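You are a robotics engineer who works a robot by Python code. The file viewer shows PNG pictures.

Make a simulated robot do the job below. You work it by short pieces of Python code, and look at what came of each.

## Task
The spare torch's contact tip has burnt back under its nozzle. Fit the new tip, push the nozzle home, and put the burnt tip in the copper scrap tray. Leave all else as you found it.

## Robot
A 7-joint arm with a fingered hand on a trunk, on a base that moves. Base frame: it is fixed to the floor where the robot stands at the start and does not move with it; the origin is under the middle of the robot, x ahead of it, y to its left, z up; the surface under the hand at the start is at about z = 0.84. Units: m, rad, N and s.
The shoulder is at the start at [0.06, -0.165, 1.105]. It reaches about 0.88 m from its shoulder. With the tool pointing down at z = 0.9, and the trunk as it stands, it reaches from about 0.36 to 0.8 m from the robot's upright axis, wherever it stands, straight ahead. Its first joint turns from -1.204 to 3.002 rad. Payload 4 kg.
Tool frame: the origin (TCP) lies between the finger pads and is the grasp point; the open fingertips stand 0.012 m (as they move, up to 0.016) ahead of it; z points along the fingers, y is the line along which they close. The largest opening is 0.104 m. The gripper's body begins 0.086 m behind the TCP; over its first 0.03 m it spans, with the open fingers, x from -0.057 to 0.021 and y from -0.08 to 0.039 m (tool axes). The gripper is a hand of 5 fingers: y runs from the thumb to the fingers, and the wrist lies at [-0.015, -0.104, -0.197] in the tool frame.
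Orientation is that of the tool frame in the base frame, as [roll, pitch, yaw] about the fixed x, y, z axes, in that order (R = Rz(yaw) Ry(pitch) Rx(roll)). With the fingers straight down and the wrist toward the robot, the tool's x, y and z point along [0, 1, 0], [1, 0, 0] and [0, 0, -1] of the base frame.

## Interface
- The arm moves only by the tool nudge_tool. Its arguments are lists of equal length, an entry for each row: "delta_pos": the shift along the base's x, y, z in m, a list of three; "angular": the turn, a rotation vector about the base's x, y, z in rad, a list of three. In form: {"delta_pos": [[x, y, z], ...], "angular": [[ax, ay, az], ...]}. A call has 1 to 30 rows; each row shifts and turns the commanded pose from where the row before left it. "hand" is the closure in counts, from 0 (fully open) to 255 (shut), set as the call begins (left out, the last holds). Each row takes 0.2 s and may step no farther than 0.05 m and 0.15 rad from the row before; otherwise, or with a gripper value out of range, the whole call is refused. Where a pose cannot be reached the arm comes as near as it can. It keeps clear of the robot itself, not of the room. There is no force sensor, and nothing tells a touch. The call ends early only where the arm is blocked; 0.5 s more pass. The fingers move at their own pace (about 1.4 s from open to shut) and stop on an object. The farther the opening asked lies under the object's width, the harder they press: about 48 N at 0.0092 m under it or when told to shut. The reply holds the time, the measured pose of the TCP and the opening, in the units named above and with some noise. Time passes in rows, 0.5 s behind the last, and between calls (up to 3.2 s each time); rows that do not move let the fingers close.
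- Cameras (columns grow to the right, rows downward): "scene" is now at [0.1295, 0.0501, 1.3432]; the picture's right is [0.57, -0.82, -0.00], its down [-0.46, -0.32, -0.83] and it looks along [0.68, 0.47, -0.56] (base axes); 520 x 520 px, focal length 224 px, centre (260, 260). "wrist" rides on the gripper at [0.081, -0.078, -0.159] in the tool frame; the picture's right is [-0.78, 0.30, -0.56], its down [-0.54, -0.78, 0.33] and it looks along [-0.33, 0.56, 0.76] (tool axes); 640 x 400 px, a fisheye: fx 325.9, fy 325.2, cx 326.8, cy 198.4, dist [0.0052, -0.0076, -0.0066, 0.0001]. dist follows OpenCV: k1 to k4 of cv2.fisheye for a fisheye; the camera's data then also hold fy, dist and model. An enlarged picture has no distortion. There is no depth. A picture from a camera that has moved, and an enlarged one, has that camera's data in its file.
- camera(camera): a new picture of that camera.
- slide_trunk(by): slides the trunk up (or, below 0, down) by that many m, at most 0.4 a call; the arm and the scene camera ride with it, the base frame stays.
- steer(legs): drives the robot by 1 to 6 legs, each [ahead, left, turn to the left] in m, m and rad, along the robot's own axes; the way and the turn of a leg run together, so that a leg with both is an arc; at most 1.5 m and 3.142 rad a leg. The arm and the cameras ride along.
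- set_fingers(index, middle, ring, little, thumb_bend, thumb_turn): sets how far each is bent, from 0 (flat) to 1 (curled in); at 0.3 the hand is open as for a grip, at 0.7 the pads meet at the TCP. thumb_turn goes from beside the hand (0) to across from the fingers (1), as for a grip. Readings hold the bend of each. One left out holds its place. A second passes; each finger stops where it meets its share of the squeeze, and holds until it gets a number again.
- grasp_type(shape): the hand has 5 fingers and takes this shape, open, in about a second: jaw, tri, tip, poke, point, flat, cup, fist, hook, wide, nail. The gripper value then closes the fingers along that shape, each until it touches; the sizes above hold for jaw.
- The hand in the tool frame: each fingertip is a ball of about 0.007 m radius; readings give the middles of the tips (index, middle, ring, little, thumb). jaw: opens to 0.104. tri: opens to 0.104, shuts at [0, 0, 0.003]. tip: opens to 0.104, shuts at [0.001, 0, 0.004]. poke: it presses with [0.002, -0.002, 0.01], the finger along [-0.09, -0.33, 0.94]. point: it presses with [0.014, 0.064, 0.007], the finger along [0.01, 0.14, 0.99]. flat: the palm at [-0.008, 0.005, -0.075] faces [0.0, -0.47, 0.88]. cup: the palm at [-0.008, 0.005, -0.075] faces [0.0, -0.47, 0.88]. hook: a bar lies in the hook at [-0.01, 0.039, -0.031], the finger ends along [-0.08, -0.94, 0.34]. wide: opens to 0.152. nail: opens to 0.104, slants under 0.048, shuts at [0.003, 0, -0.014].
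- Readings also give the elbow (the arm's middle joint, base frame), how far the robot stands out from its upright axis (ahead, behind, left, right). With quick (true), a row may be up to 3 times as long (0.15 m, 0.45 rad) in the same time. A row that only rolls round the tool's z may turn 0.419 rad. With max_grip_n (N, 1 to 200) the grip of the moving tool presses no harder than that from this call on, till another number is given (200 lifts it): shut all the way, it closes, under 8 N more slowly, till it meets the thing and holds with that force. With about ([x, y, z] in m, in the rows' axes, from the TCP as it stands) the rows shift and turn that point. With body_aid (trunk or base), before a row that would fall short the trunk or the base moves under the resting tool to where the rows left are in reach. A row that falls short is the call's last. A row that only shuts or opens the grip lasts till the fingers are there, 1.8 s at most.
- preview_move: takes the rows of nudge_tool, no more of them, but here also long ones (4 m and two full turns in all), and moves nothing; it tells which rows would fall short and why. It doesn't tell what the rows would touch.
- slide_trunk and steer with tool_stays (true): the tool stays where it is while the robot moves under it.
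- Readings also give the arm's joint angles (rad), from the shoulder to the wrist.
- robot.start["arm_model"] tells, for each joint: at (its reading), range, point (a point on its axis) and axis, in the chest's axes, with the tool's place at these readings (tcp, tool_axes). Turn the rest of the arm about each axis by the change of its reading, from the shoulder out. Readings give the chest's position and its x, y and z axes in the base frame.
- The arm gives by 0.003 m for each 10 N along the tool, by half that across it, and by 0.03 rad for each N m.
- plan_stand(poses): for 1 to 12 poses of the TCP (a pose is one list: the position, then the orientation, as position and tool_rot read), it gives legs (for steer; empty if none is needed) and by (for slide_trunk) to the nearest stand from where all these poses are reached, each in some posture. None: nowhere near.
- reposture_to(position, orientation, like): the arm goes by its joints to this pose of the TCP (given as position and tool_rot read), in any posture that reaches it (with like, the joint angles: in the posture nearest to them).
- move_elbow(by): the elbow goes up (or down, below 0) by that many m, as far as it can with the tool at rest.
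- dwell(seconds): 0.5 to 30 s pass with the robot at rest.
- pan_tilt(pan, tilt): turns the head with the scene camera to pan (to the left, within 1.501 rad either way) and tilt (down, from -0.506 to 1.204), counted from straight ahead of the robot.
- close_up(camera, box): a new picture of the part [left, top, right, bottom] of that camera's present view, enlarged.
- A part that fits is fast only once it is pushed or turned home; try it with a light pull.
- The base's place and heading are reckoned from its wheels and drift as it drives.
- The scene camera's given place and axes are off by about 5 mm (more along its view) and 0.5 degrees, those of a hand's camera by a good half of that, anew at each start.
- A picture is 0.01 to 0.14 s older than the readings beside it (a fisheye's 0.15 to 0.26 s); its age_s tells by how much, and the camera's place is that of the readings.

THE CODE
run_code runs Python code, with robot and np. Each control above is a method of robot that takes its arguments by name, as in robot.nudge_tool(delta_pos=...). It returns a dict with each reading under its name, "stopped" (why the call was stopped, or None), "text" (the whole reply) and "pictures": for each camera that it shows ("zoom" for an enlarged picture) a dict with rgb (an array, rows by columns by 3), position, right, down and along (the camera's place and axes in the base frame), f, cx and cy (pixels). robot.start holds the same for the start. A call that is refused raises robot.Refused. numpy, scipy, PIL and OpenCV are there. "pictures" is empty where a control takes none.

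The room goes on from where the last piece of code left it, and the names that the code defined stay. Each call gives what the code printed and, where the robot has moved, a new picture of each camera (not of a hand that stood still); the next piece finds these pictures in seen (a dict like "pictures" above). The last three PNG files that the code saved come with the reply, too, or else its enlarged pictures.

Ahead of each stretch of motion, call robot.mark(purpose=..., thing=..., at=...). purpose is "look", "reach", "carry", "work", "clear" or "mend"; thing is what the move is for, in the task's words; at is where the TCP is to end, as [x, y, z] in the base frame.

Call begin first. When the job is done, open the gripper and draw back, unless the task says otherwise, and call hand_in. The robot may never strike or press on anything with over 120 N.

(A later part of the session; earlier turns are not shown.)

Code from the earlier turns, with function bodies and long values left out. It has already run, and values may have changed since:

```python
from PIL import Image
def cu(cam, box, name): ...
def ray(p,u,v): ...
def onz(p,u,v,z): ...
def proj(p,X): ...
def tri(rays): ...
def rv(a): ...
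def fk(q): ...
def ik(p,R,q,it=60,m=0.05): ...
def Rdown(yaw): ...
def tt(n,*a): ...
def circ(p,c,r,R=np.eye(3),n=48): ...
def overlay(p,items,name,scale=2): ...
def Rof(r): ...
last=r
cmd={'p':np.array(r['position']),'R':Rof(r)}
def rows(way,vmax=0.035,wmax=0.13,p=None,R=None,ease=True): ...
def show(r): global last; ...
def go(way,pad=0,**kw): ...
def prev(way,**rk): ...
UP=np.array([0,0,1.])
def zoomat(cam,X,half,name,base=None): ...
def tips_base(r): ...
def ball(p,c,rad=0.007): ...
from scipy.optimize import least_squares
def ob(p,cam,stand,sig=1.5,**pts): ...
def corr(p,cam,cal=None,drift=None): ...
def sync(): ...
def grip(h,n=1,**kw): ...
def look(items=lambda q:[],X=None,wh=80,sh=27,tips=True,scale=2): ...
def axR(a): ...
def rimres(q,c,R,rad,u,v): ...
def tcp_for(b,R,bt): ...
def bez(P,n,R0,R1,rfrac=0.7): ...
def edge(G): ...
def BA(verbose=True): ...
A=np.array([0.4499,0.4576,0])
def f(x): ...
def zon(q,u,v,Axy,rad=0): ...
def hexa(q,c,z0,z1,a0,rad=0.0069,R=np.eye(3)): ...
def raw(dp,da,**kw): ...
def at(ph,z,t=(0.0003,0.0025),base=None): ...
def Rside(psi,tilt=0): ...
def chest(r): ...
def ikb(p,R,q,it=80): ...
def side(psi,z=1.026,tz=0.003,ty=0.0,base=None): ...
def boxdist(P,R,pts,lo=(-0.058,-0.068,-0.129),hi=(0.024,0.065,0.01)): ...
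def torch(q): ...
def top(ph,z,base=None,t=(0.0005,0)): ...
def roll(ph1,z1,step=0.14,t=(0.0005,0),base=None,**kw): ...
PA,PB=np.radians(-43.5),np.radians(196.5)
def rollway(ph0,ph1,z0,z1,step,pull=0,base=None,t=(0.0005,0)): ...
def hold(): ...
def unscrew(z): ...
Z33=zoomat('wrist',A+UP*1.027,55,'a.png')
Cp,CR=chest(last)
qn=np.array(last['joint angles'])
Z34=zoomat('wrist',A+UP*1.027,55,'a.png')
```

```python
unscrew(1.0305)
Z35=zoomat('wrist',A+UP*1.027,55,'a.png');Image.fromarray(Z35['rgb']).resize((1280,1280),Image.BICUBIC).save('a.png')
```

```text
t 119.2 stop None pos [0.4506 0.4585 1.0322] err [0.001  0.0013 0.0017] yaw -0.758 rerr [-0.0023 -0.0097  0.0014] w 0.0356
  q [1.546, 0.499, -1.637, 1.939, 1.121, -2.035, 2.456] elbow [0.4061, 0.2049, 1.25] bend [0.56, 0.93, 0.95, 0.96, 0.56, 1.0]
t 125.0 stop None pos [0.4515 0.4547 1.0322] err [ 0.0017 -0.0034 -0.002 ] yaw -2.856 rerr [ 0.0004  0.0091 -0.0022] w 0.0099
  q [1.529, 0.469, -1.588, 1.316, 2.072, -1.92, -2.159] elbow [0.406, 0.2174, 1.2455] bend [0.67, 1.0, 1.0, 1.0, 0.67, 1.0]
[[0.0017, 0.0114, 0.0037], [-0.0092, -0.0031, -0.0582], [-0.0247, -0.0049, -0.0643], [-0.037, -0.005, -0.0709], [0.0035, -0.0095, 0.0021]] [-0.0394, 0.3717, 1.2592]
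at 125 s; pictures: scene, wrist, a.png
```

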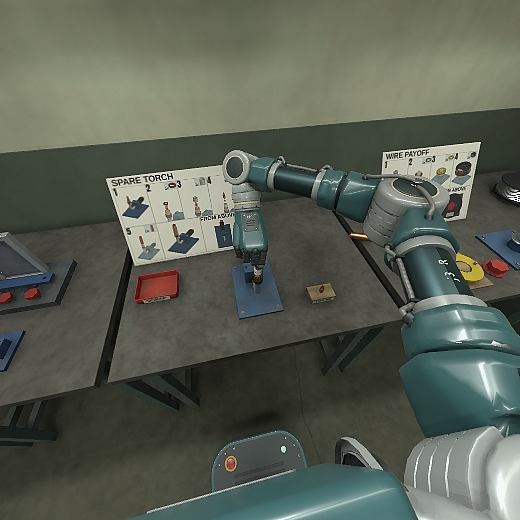

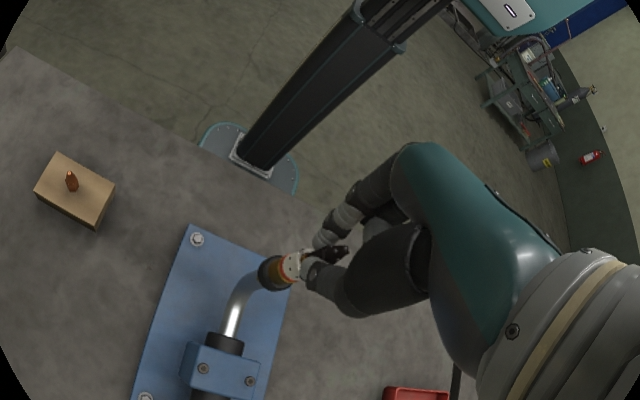

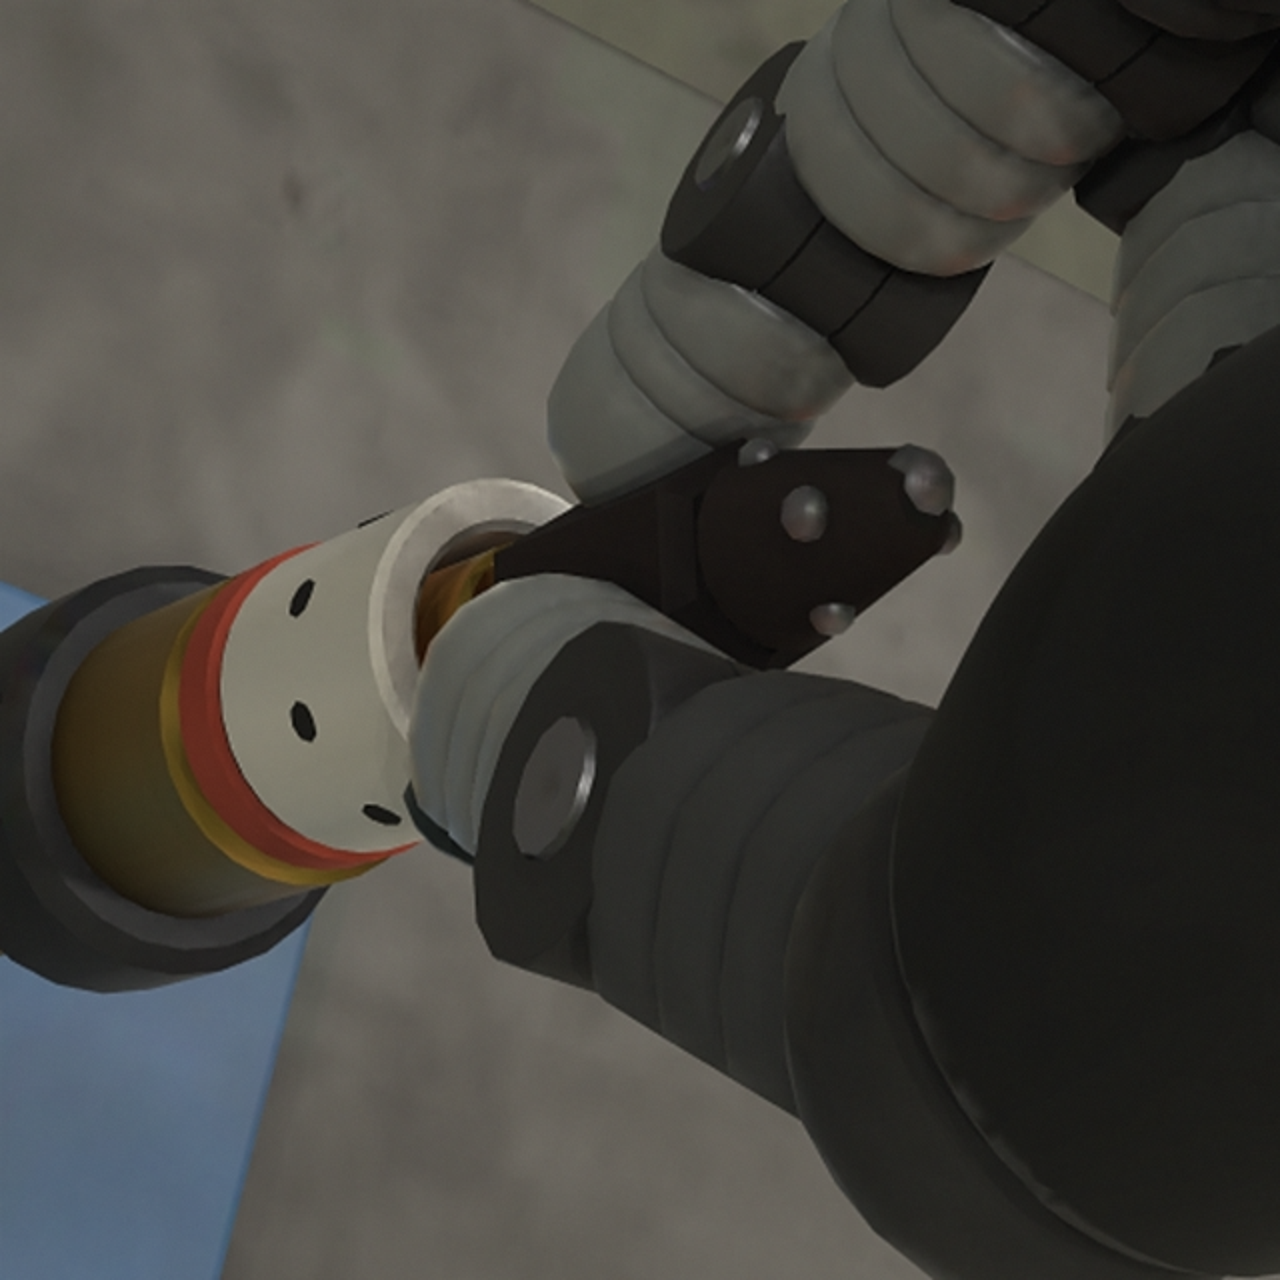

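```python
TT=(0.0013,0.0005)
def unscrew(z):
    go(hold()+rollway(PB,PA,cmd['p'][2],z,0.33,t=TT),wmax=0.42,hand=170)
    r=go(hold()+rollway(PA,PB,z,z+0.0007,0.2,pull=0.003,t=TT),wmax=0.42,hand=255,max_grip_n=10,pad=1);print(r['fingertips'],r['chest position'])
    Z=zoomat('wrist',A+UP*1.027,55,'a.png');Image.fromarray(Z['rgb']).resize((1280,1280),Image.BICUBIC).save('a.png');return Z
Z36=unscrew(1.030)
```

```text
t 129.6 stop None pos [0.4498 0.4583 1.0314] err [0.0012 0.0013 0.0014] yaw -0.758 rerr [-0.006  -0.0034  0.0014] w 0.036
  q [1.546, 0.497, -1.639, 1.937, 1.126, -2.035, 2.456] elbow [0.4061, 0.2019, 1.2497] bend [0.56, 0.93, 0.95, 0.96, 0.55, 1.0]
t 135.8 stop None pos [0.4526 0.4574 1.0316] err [ 0.0026 -0.0016 -0.0021] yaw -2.853 rerr [0.0065 0.0098 0.0009] w 0.0046
  q [1.538, 0.464, -1.6, 1.311, 2.082, -1.913, -2.168] elbow [0.4086, 0.2168, 1.245] bend [0.65, 1.0, 1.0, 1.0, 0.68, 1.0]
[[0.0016, 0.0125, 0.0049], [-0.0082, -0.0025, -0.0607], [-0.025, -0.0041, -0.0648], [-0.037, -0.005, -0.0701], [0.0001, -0.0101, 0.0028]] [-0.0394, 0.372, 1.2579]
at 136 s; pictures: scene, wrist, a.png
```

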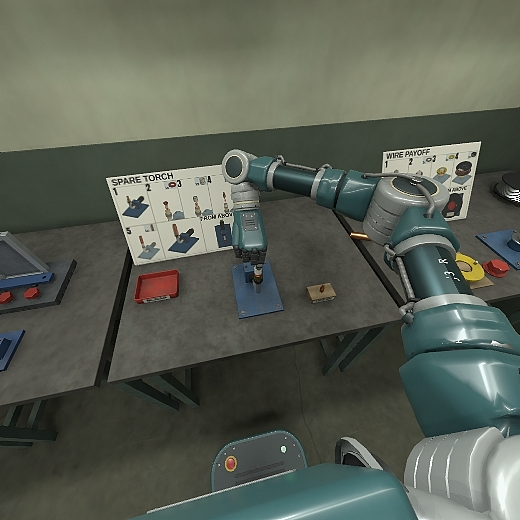

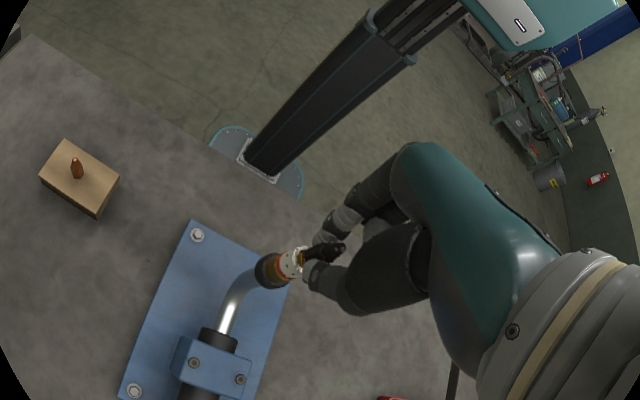

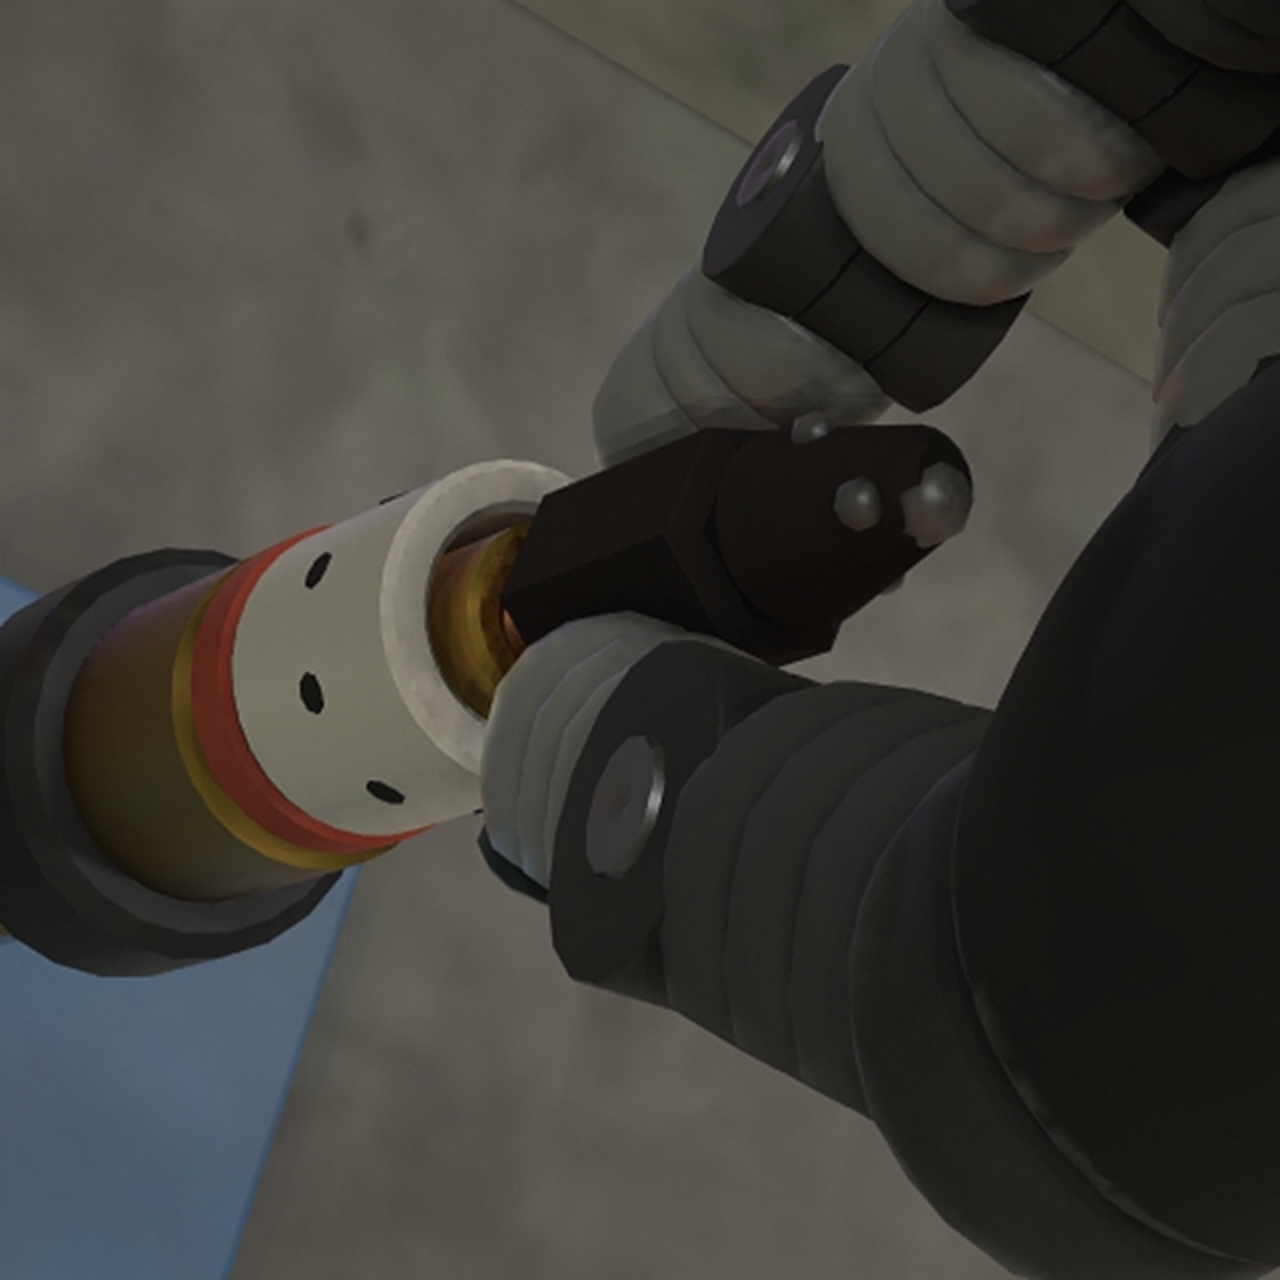

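```python
Z37=unscrew(1.031)
```

```text
t 140.2 stop None pos [0.4502 0.4593 1.0317] err [0.0016 0.0023 0.0007] yaw -0.759 rerr [ 0.0047 -0.0081  0.0004] w 0.037
  q [1.548, 0.503, -1.63, 1.943, 1.124, -2.035, 2.457] elbow [0.4069, 0.2043, 1.2484] bend [0.56, 0.93, 0.95, 0.96, 0.56, 1.0]
t 146.5 stop None pos [0.4502 0.4599 1.0332] err [ 0.0002  0.0009 -0.0015] yaw -2.852 rerr [0.0011 0.0103 0.0018] w 0.0098
  q [1.536, 0.463, -1.595, 1.311, 2.08, -1.92, -2.161] elbow [0.4084, 0.2157, 1.2477] bend [0.66, 1.0, 1.0, 1.0, 0.67, 1.0]
[[0.0009, 0.0114, 0.0046], [-0.0092, -0.0033, -0.058], [-0.0249, -0.004, -0.0665], [-0.0373, -0.0057, -0.0703], [0.0014, -0.0105, 0.0024]] [-0.0401, 0.3733, 1.2578]
at 146 s; pictures: scene, wrist, a.png
```

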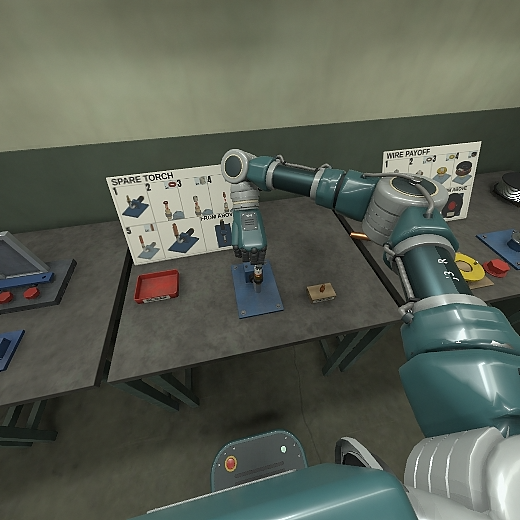

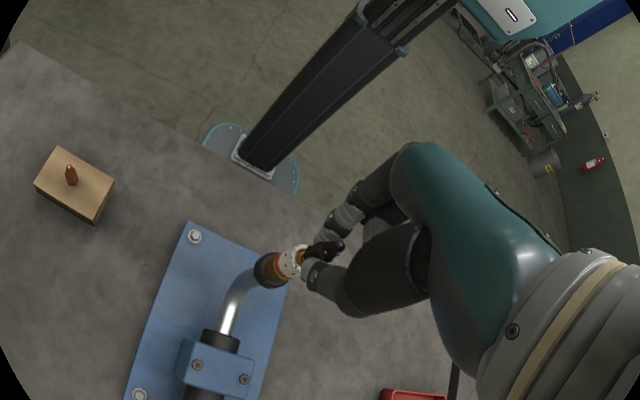

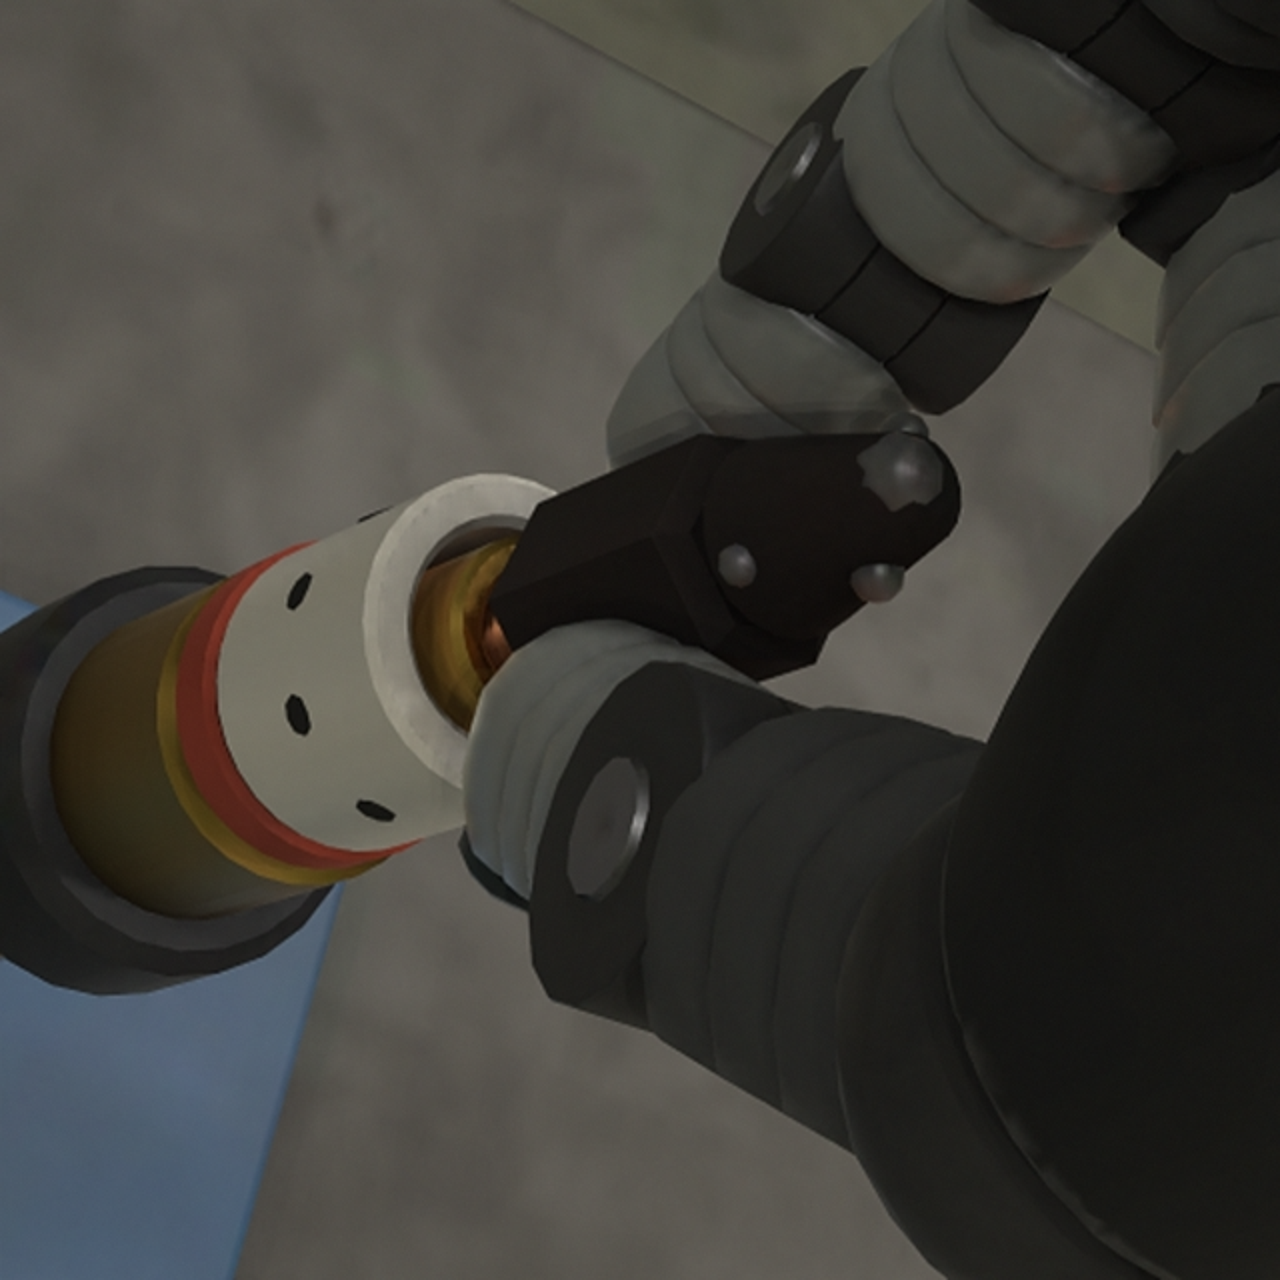

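```python
Z38=unscrew(1.032)
```

```text
t 150.9 stop None pos [0.4475 0.4594 1.0317] err [-0.0011  0.0024 -0.0003] yaw -0.753 rerr [-0.0038 -0.0069  0.0064] w 0.0349
  q [1.557, 0.497, -1.641, 1.944, 1.131, -2.035, 2.457] elbow [0.4055, 0.2035, 1.2502] bend [0.56, 0.93, 0.95, 0.96, 0.56, 1.0]
t 157.2 stop None pos [0.4507 0.4609 1.035 ] err [ 0.0007  0.0019 -0.0007] yaw -2.849 rerr [0.0073 0.007  0.0048] w 0.0048
  q [1.559, 0.463, -1.621, 1.316, 2.1, -1.904, -2.171] elbow [0.4071, 0.22, 1.2495] bend [0.65, 1.0, 1.0, 1.0, 0.68, 1.0]
[[0.0014, 0.012, 0.005], [-0.0079, -0.0034, -0.0577], [-0.0249, -0.0042, -0.0655], [-0.0366, -0.005, -0.0713], [-0.0004, -0.0094, 0.0031]] [-0.04, 0.373, 1.2556]
at 157 s; pictures: scene, wrist, a.png
```

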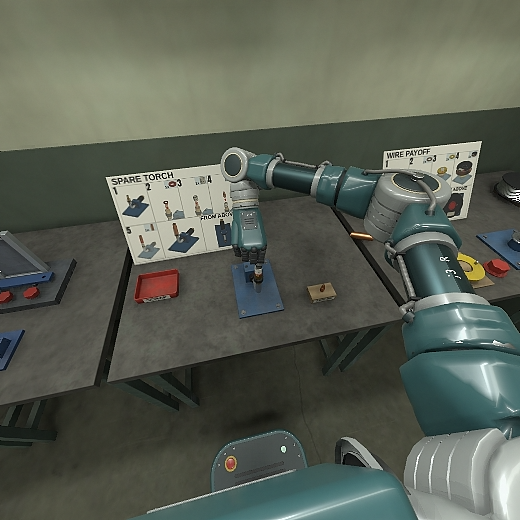

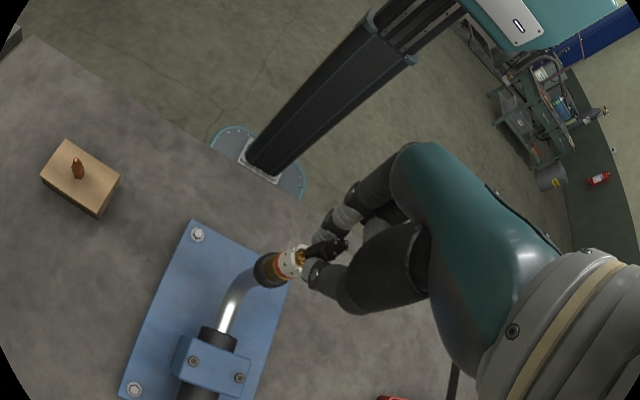

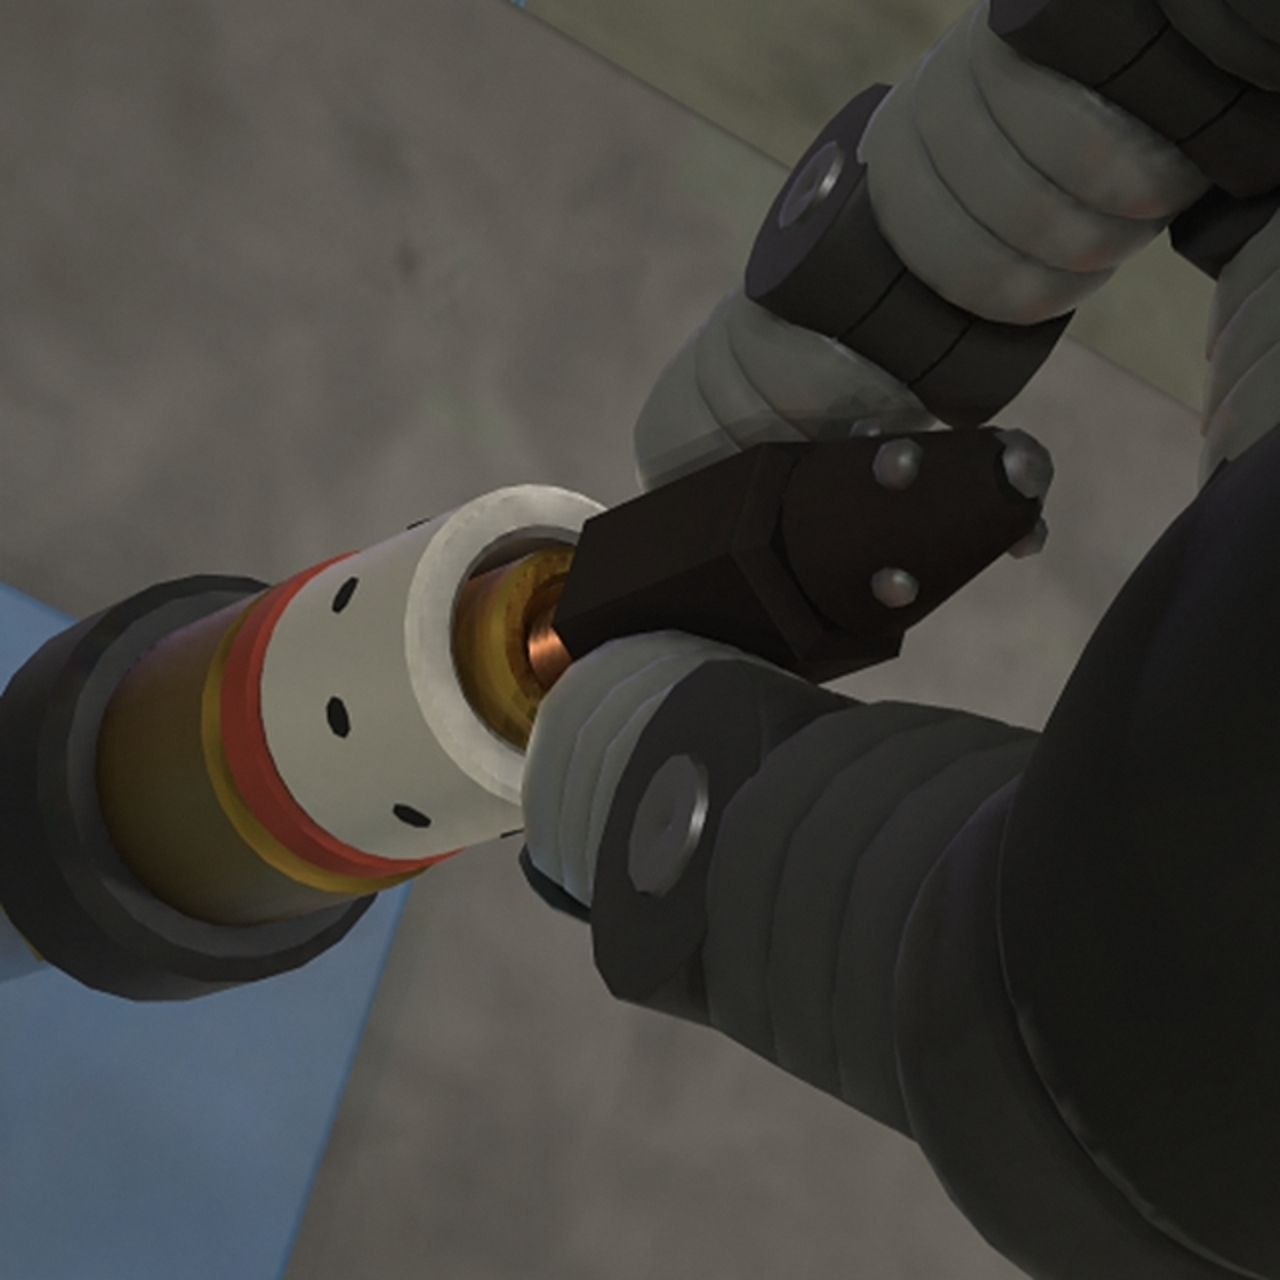

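```python
robot.mark(purpose='carry',thing='burnt tip',at=[0.465,0.80,0.885])
r=go([(cmd['p']+UP*0.008,cmd['R'],0.003),(cmd['p']+UP*0.03,cmd['R'],0.008)],pad=1);print(r['fingertips'])
Z39=zoomat('wrist',A+UP*1.04,60,'a.png');Image.fromarray(Z39['rgb']).resize((1280,1280),Image.BICUBIC).save('a.png')
R3=zoomat('scene',np.array([0.465,0.8,0.85]),32,'b.png')
q=corr(R3,'s');print(proj(q,[0.465,0.8,0.843]))
```

```text
t 158.7 stop None pos [0.45   0.4615 1.0644] err [-0.      0.0025 -0.0013] yaw -2.847 rerr [0.0016 0.0053 0.0068] w 0.0048
  q [1.595, 0.464, -1.587, 1.321, 2.129, -1.953, -2.135] elbow [0.4073, 0.2144, 1.2635] bend [0.65, 1.0, 1.0, 1.0, 0.68, 1.0]
[[0.0009, 0.0109, 0.0052], [-0.0079, -0.0034, -0.0577], [-0.0249, -0.0042, -0.0655], [-0.0366, -0.005, -0.0713], [0.0001, -0.0093, 0.0027]]
[269.7913 246.905 ]
at 159 s; pictures: scene, wrist, a.png, b.png
```

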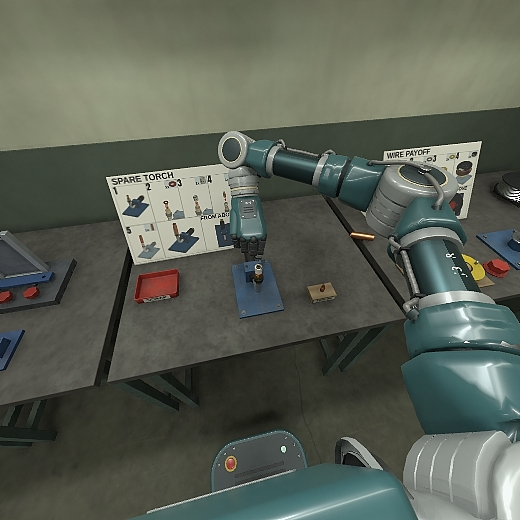

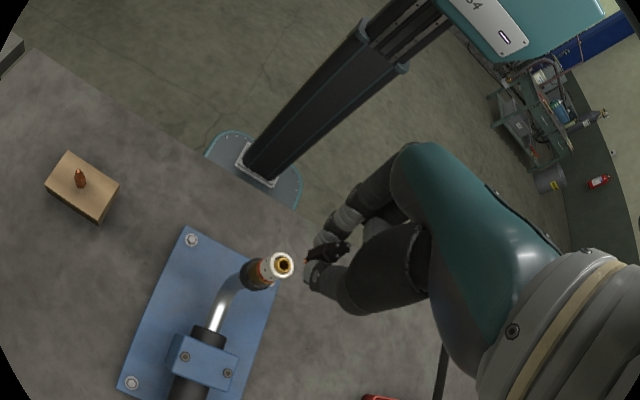

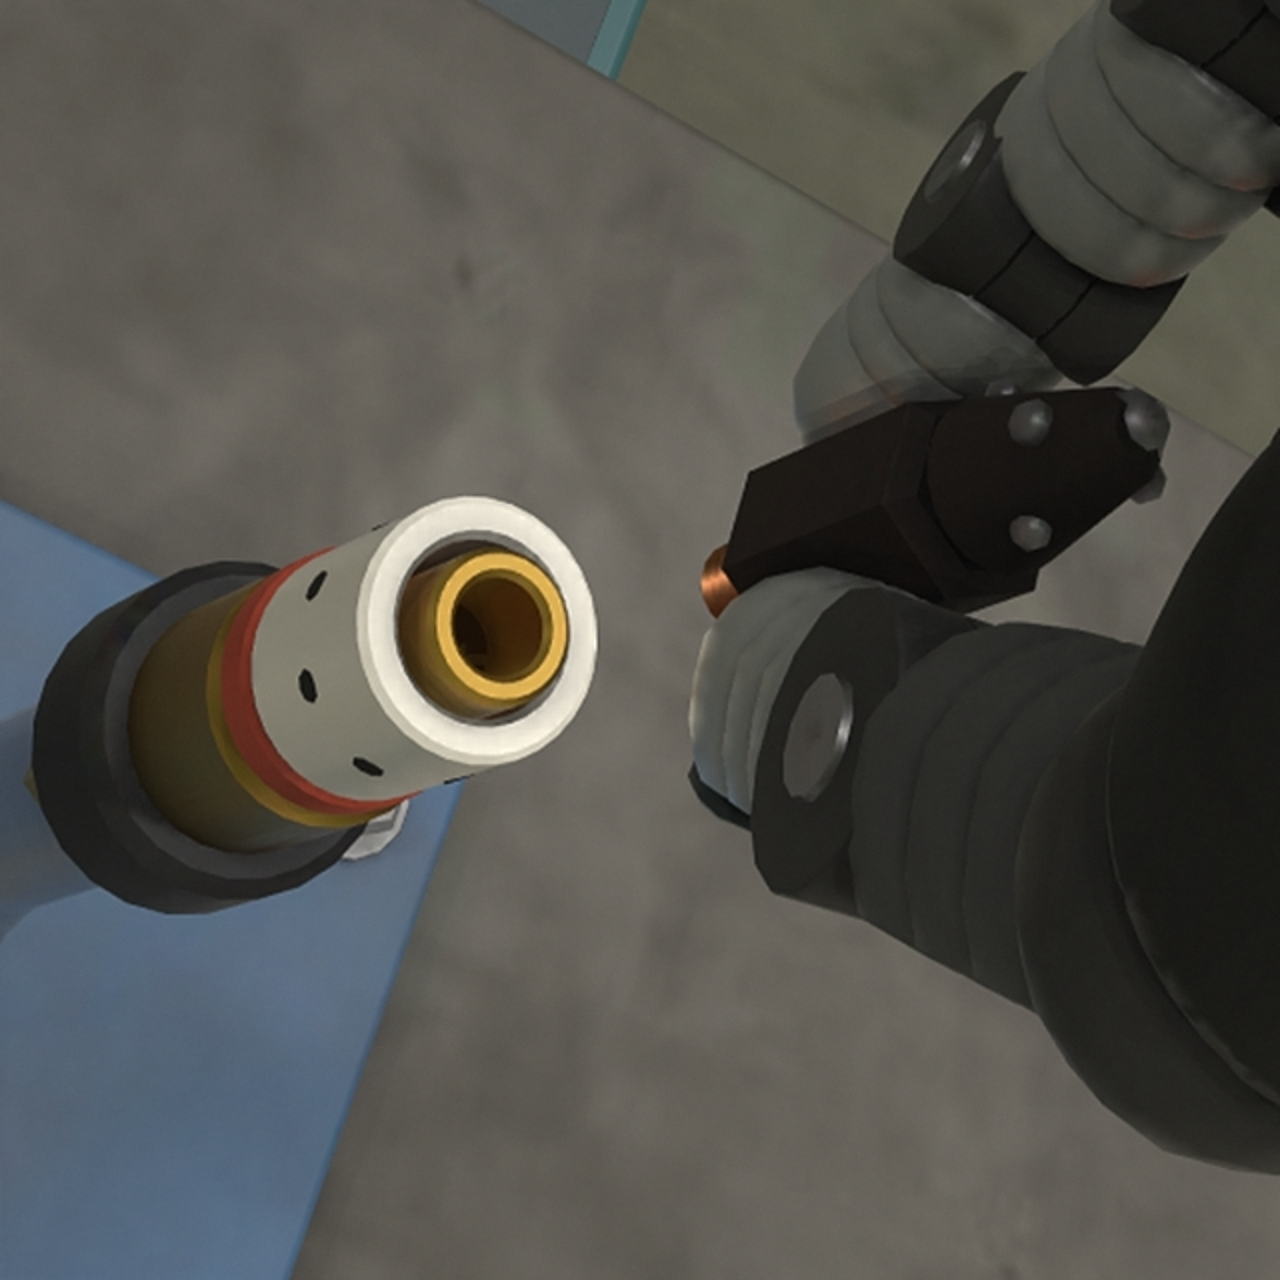

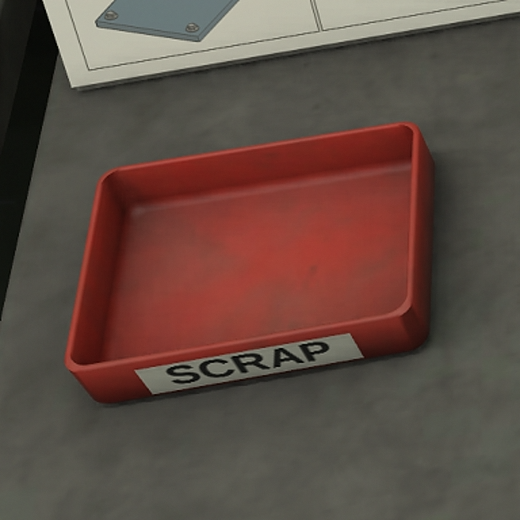

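```python
BP=np.array([0.56,0.35,0])
PH=np.radians(109.5)
Pe,Re=top(PH,0.874,BP)
robot.mark(purpose='carry',thing='burnt tip',at=top(PH,0.86,BP)[0].tolist())
p0=cmd['p'].copy()
way=bez([p0,p0+[0.05,-0.07,0.005],Pe+UP*0.13,Pe],13,cmd['R'],Re,rfrac=0.85)
axis_pts=np.array([A+UP*z for z in np.linspace(0.9,1.016,30)])
print([round(float(boxdist(w[0],w[1],axis_pts).min()),3) for w in way])
prev(way,wmax=0.149)
r=go(way,wmax=0.149,pad=2);print(r['fingertips'])
Z40,Y40=look(X=cmd['p']-UP*0.003,wh=55,sh=18,tips=False)
```

```text
[0.04, 0.039, 0.035, 0.029, 0.02, 0.031, 0.05, 0.065, 0.073, 0.078, 0.083, 0.085, 0.086]
13 every row is in reach
fingertips at the last pose, as now bent (base frame): [[0.556, 0.362, 0.868], [0.57, 0.352, 0.931], [0.586, 0.356, 0.939], [0.598, 0.359, 0.944], [0.564, 0.343, 0.87]]
t 161.8 stop None pos [0.5613 0.3517 0.8724] err [ 0.0008  0.0015 -0.0016] yaw 1.921 rerr [0.0083 0.0051 0.0102] w 0.0048
  q [1.271, 0.855, -1.635, 1.183, 2.194, -1.098, -1.524] elbow [0.3611, 0.0864, 1.1787] bend [0.65, 1.0, 1.0, 1.0, 0.68, 1.0]
[[0.0009, 0.0109, 0.0052], [-0.0079, -0.0034, -0.0577], [-0.0249, -0.0042, -0.0655], [-0.0366, -0.005, -0.0713], [0.0001, -0.0093, 0.0027]]
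at 162 s; pictures: scene, wrist, a.png, b.png
```

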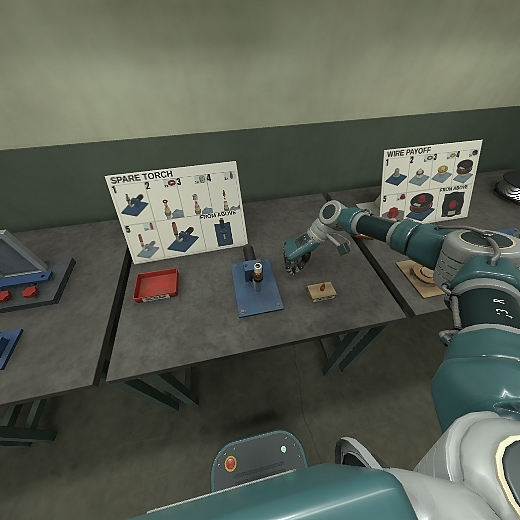

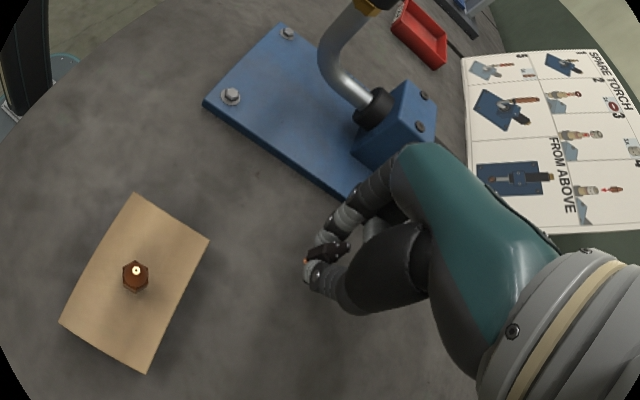

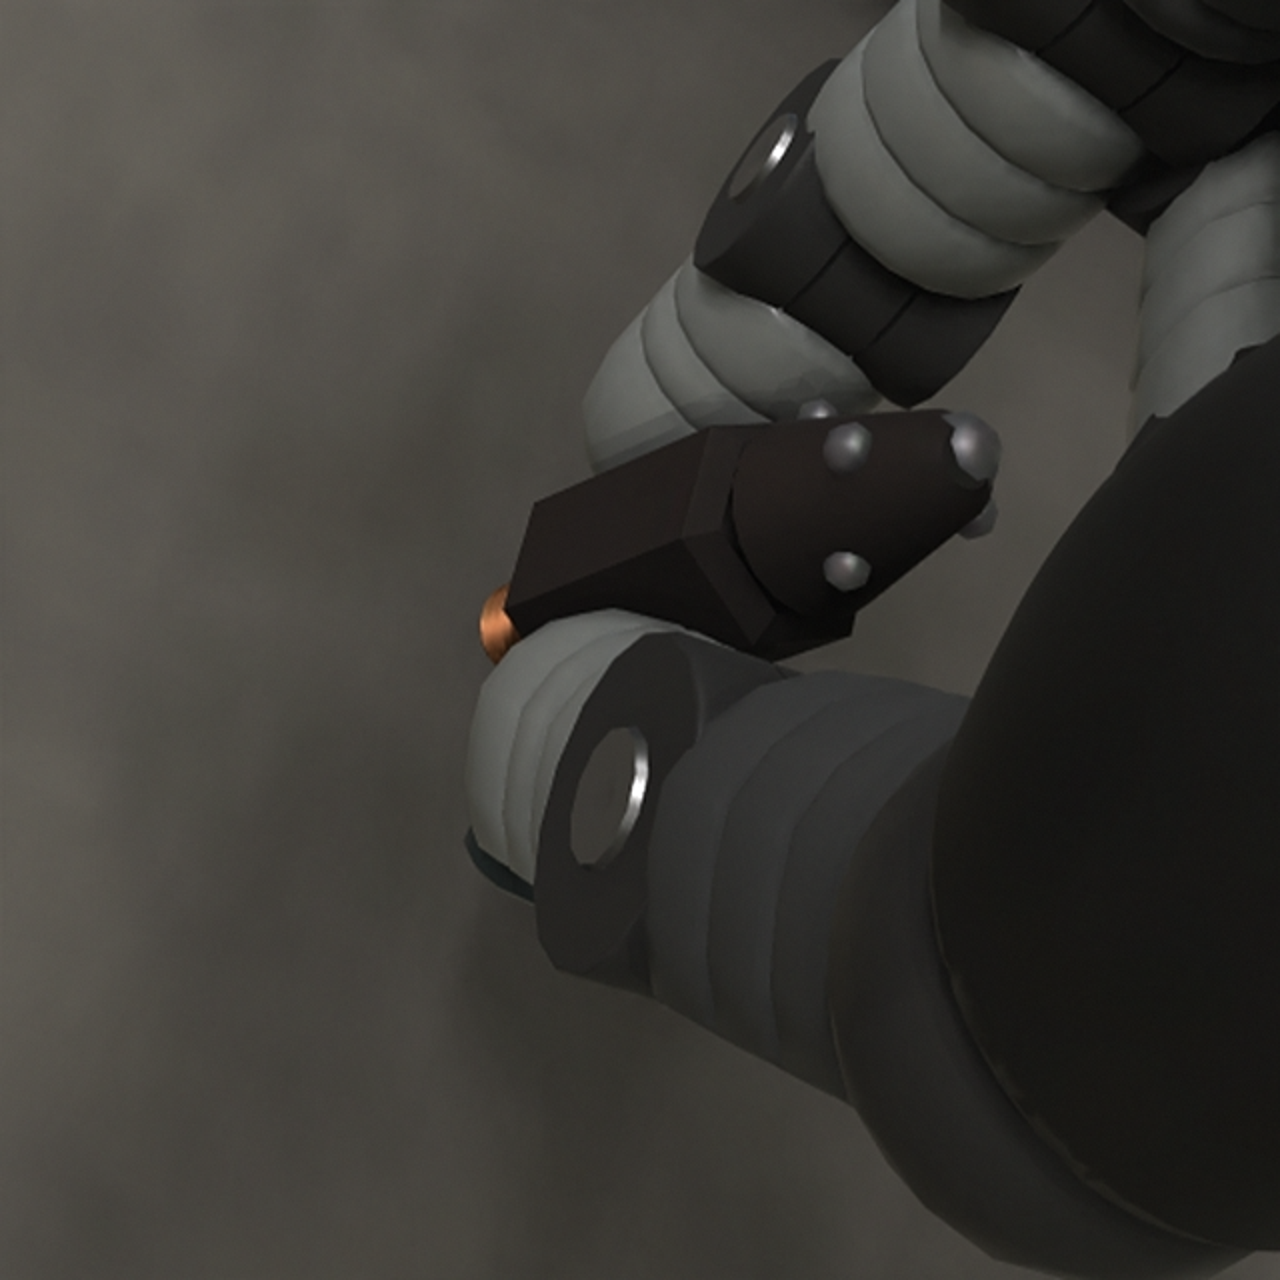

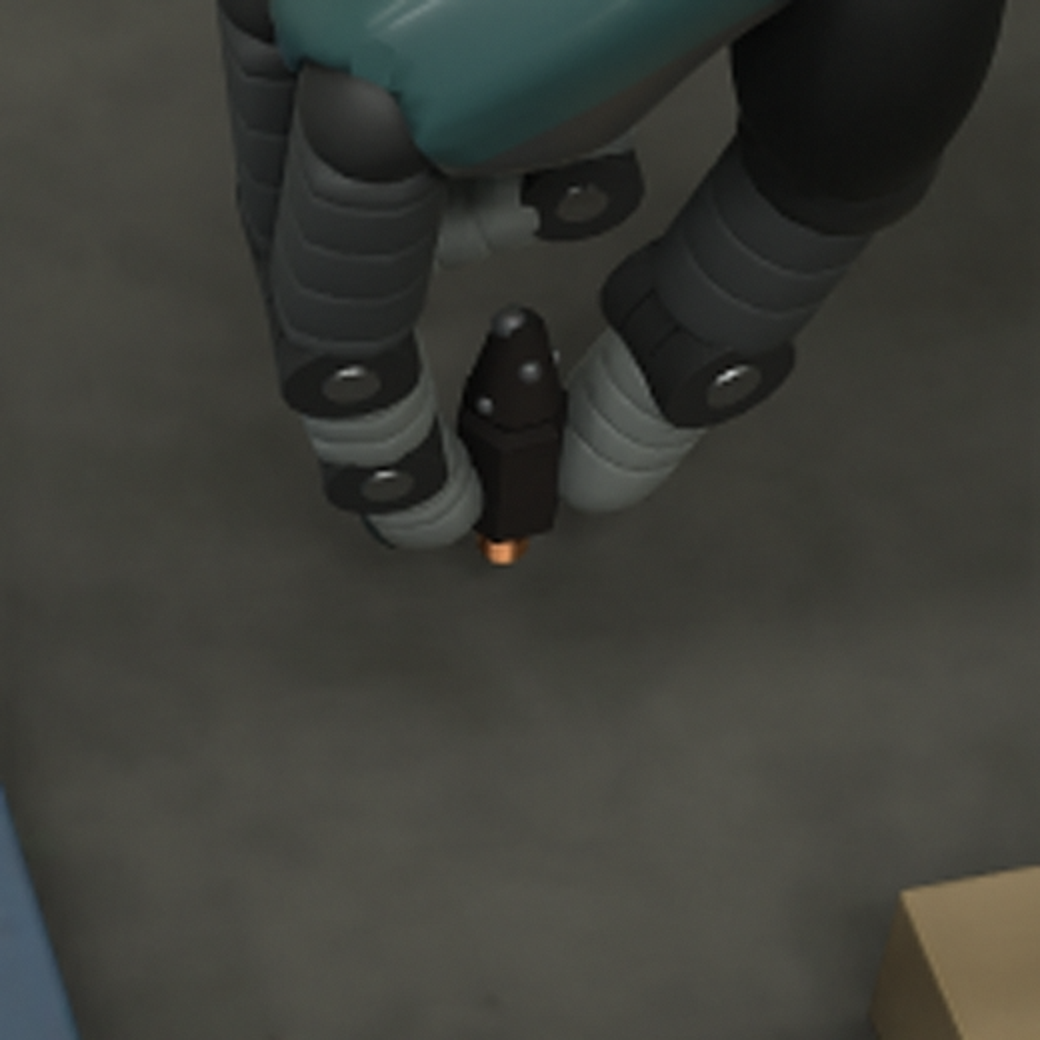

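```python
def fit_tip(views,x0,L=None,prior=0.002):
    """views: (q, [(k,top?,u,v)], [(u,v) stub rim], free_offset). x: pos(3) tilt(2) phase stub"""
    def f(x):
        R=axR(x[3:5]);o=[]
        for i,(q,cs,rim,w) in enumerate(views):
            c=x[:3]+(x[7:10] if i else 0)
            for k,tp,u,v in cs:
                a=x[5]+k*np.pi/3
                o+=list(w*(proj(q,c+R@np.array([0.00693*np.cos(a),0.00693*np.sin(a),0.0168*tp]))-np.array([u,v])/2))
            for u,v in rim: o.append(w*rimres(q,c-R[:,2]*x[6],R,0.003,u/2,v/2))
        o+=list(x[7:10]/0.0007)
        if L: o.append((x[6]-L)/0.0001)
        return o
    s=least_squares(f,np.r_[x0,0,0,0],x_scale=[.001]*3+[.03]*3+[.001]*4)
    C=np.sqrt(np.diag(np.linalg.inv(s.jac.T@s.jac)))
    print('fit',s.x,'sd',C[:7],'res',np.round(s.fun,1));return s.x
def drawtip(q,x,col=None):
    R=axR(x[3:5]);return hexa(q,x[:3],0,0.0168,x[5],0.00693,R)+[circ(q,x[:3]-R[:,2]*x[6],0.003,R)]
qw,qs=corr(Z40,'w'),corr(Y40,'s')
xb=fit_tip([(qw,[(-1,0,535,504),(0,0,505,610),(-1,1,709,430),(0,1,684,540),(1,1,752,645)],[(479,628),(487,600)],1),
            (qs,[(-1,0,503,541),(0,0,553,530),(-1,1,503,447),(0,1,557,440),(-2,1,465,425)],[(502,564)],0.7)],[0.56,0.352,0.861,0,0,np.radians(235),0.008])
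overlay(qw,drawtip(qw,xb),'a.png');overlay(qs,drawtip(qs,xb),'b.png')
H41=zoomat('scene',A+UP*1.012,12,'c.png');Image.fromarray(H41['rgb']).resize((1040,1040),Image.BICUBIC).save('c.png')
Z41=cu('wrist',[55,190,215,380],'d.png')
Image.fromarray(H41['rgb']).resize((1040,1040),Image.BICUBIC).save('c.png');overlay(qw,drawtip(qw,xb),'a.png')
```

```text
fit [ 0.5608  0.3542  0.861   0.0228  0.0691  4.0623  0.0083 -0.0004 -0.0013
 -0.0003] sd [0.0002 0.0005 0.0008 0.0061 0.0072 0.0125 0.0003] res [ 0.1 -0.1 -0.3  0.5  0.7 -1.2 -1.3 -0.   0.7  1.  -0.1 -0.1 -1.4  1.
  0.8 -0.2  0.6  1.6  1.7 -1.  -2.5 -1.5  0.4 -0.6 -1.8 -0.5]
at 162 s; pictures: d.png, c.png, a.png
```

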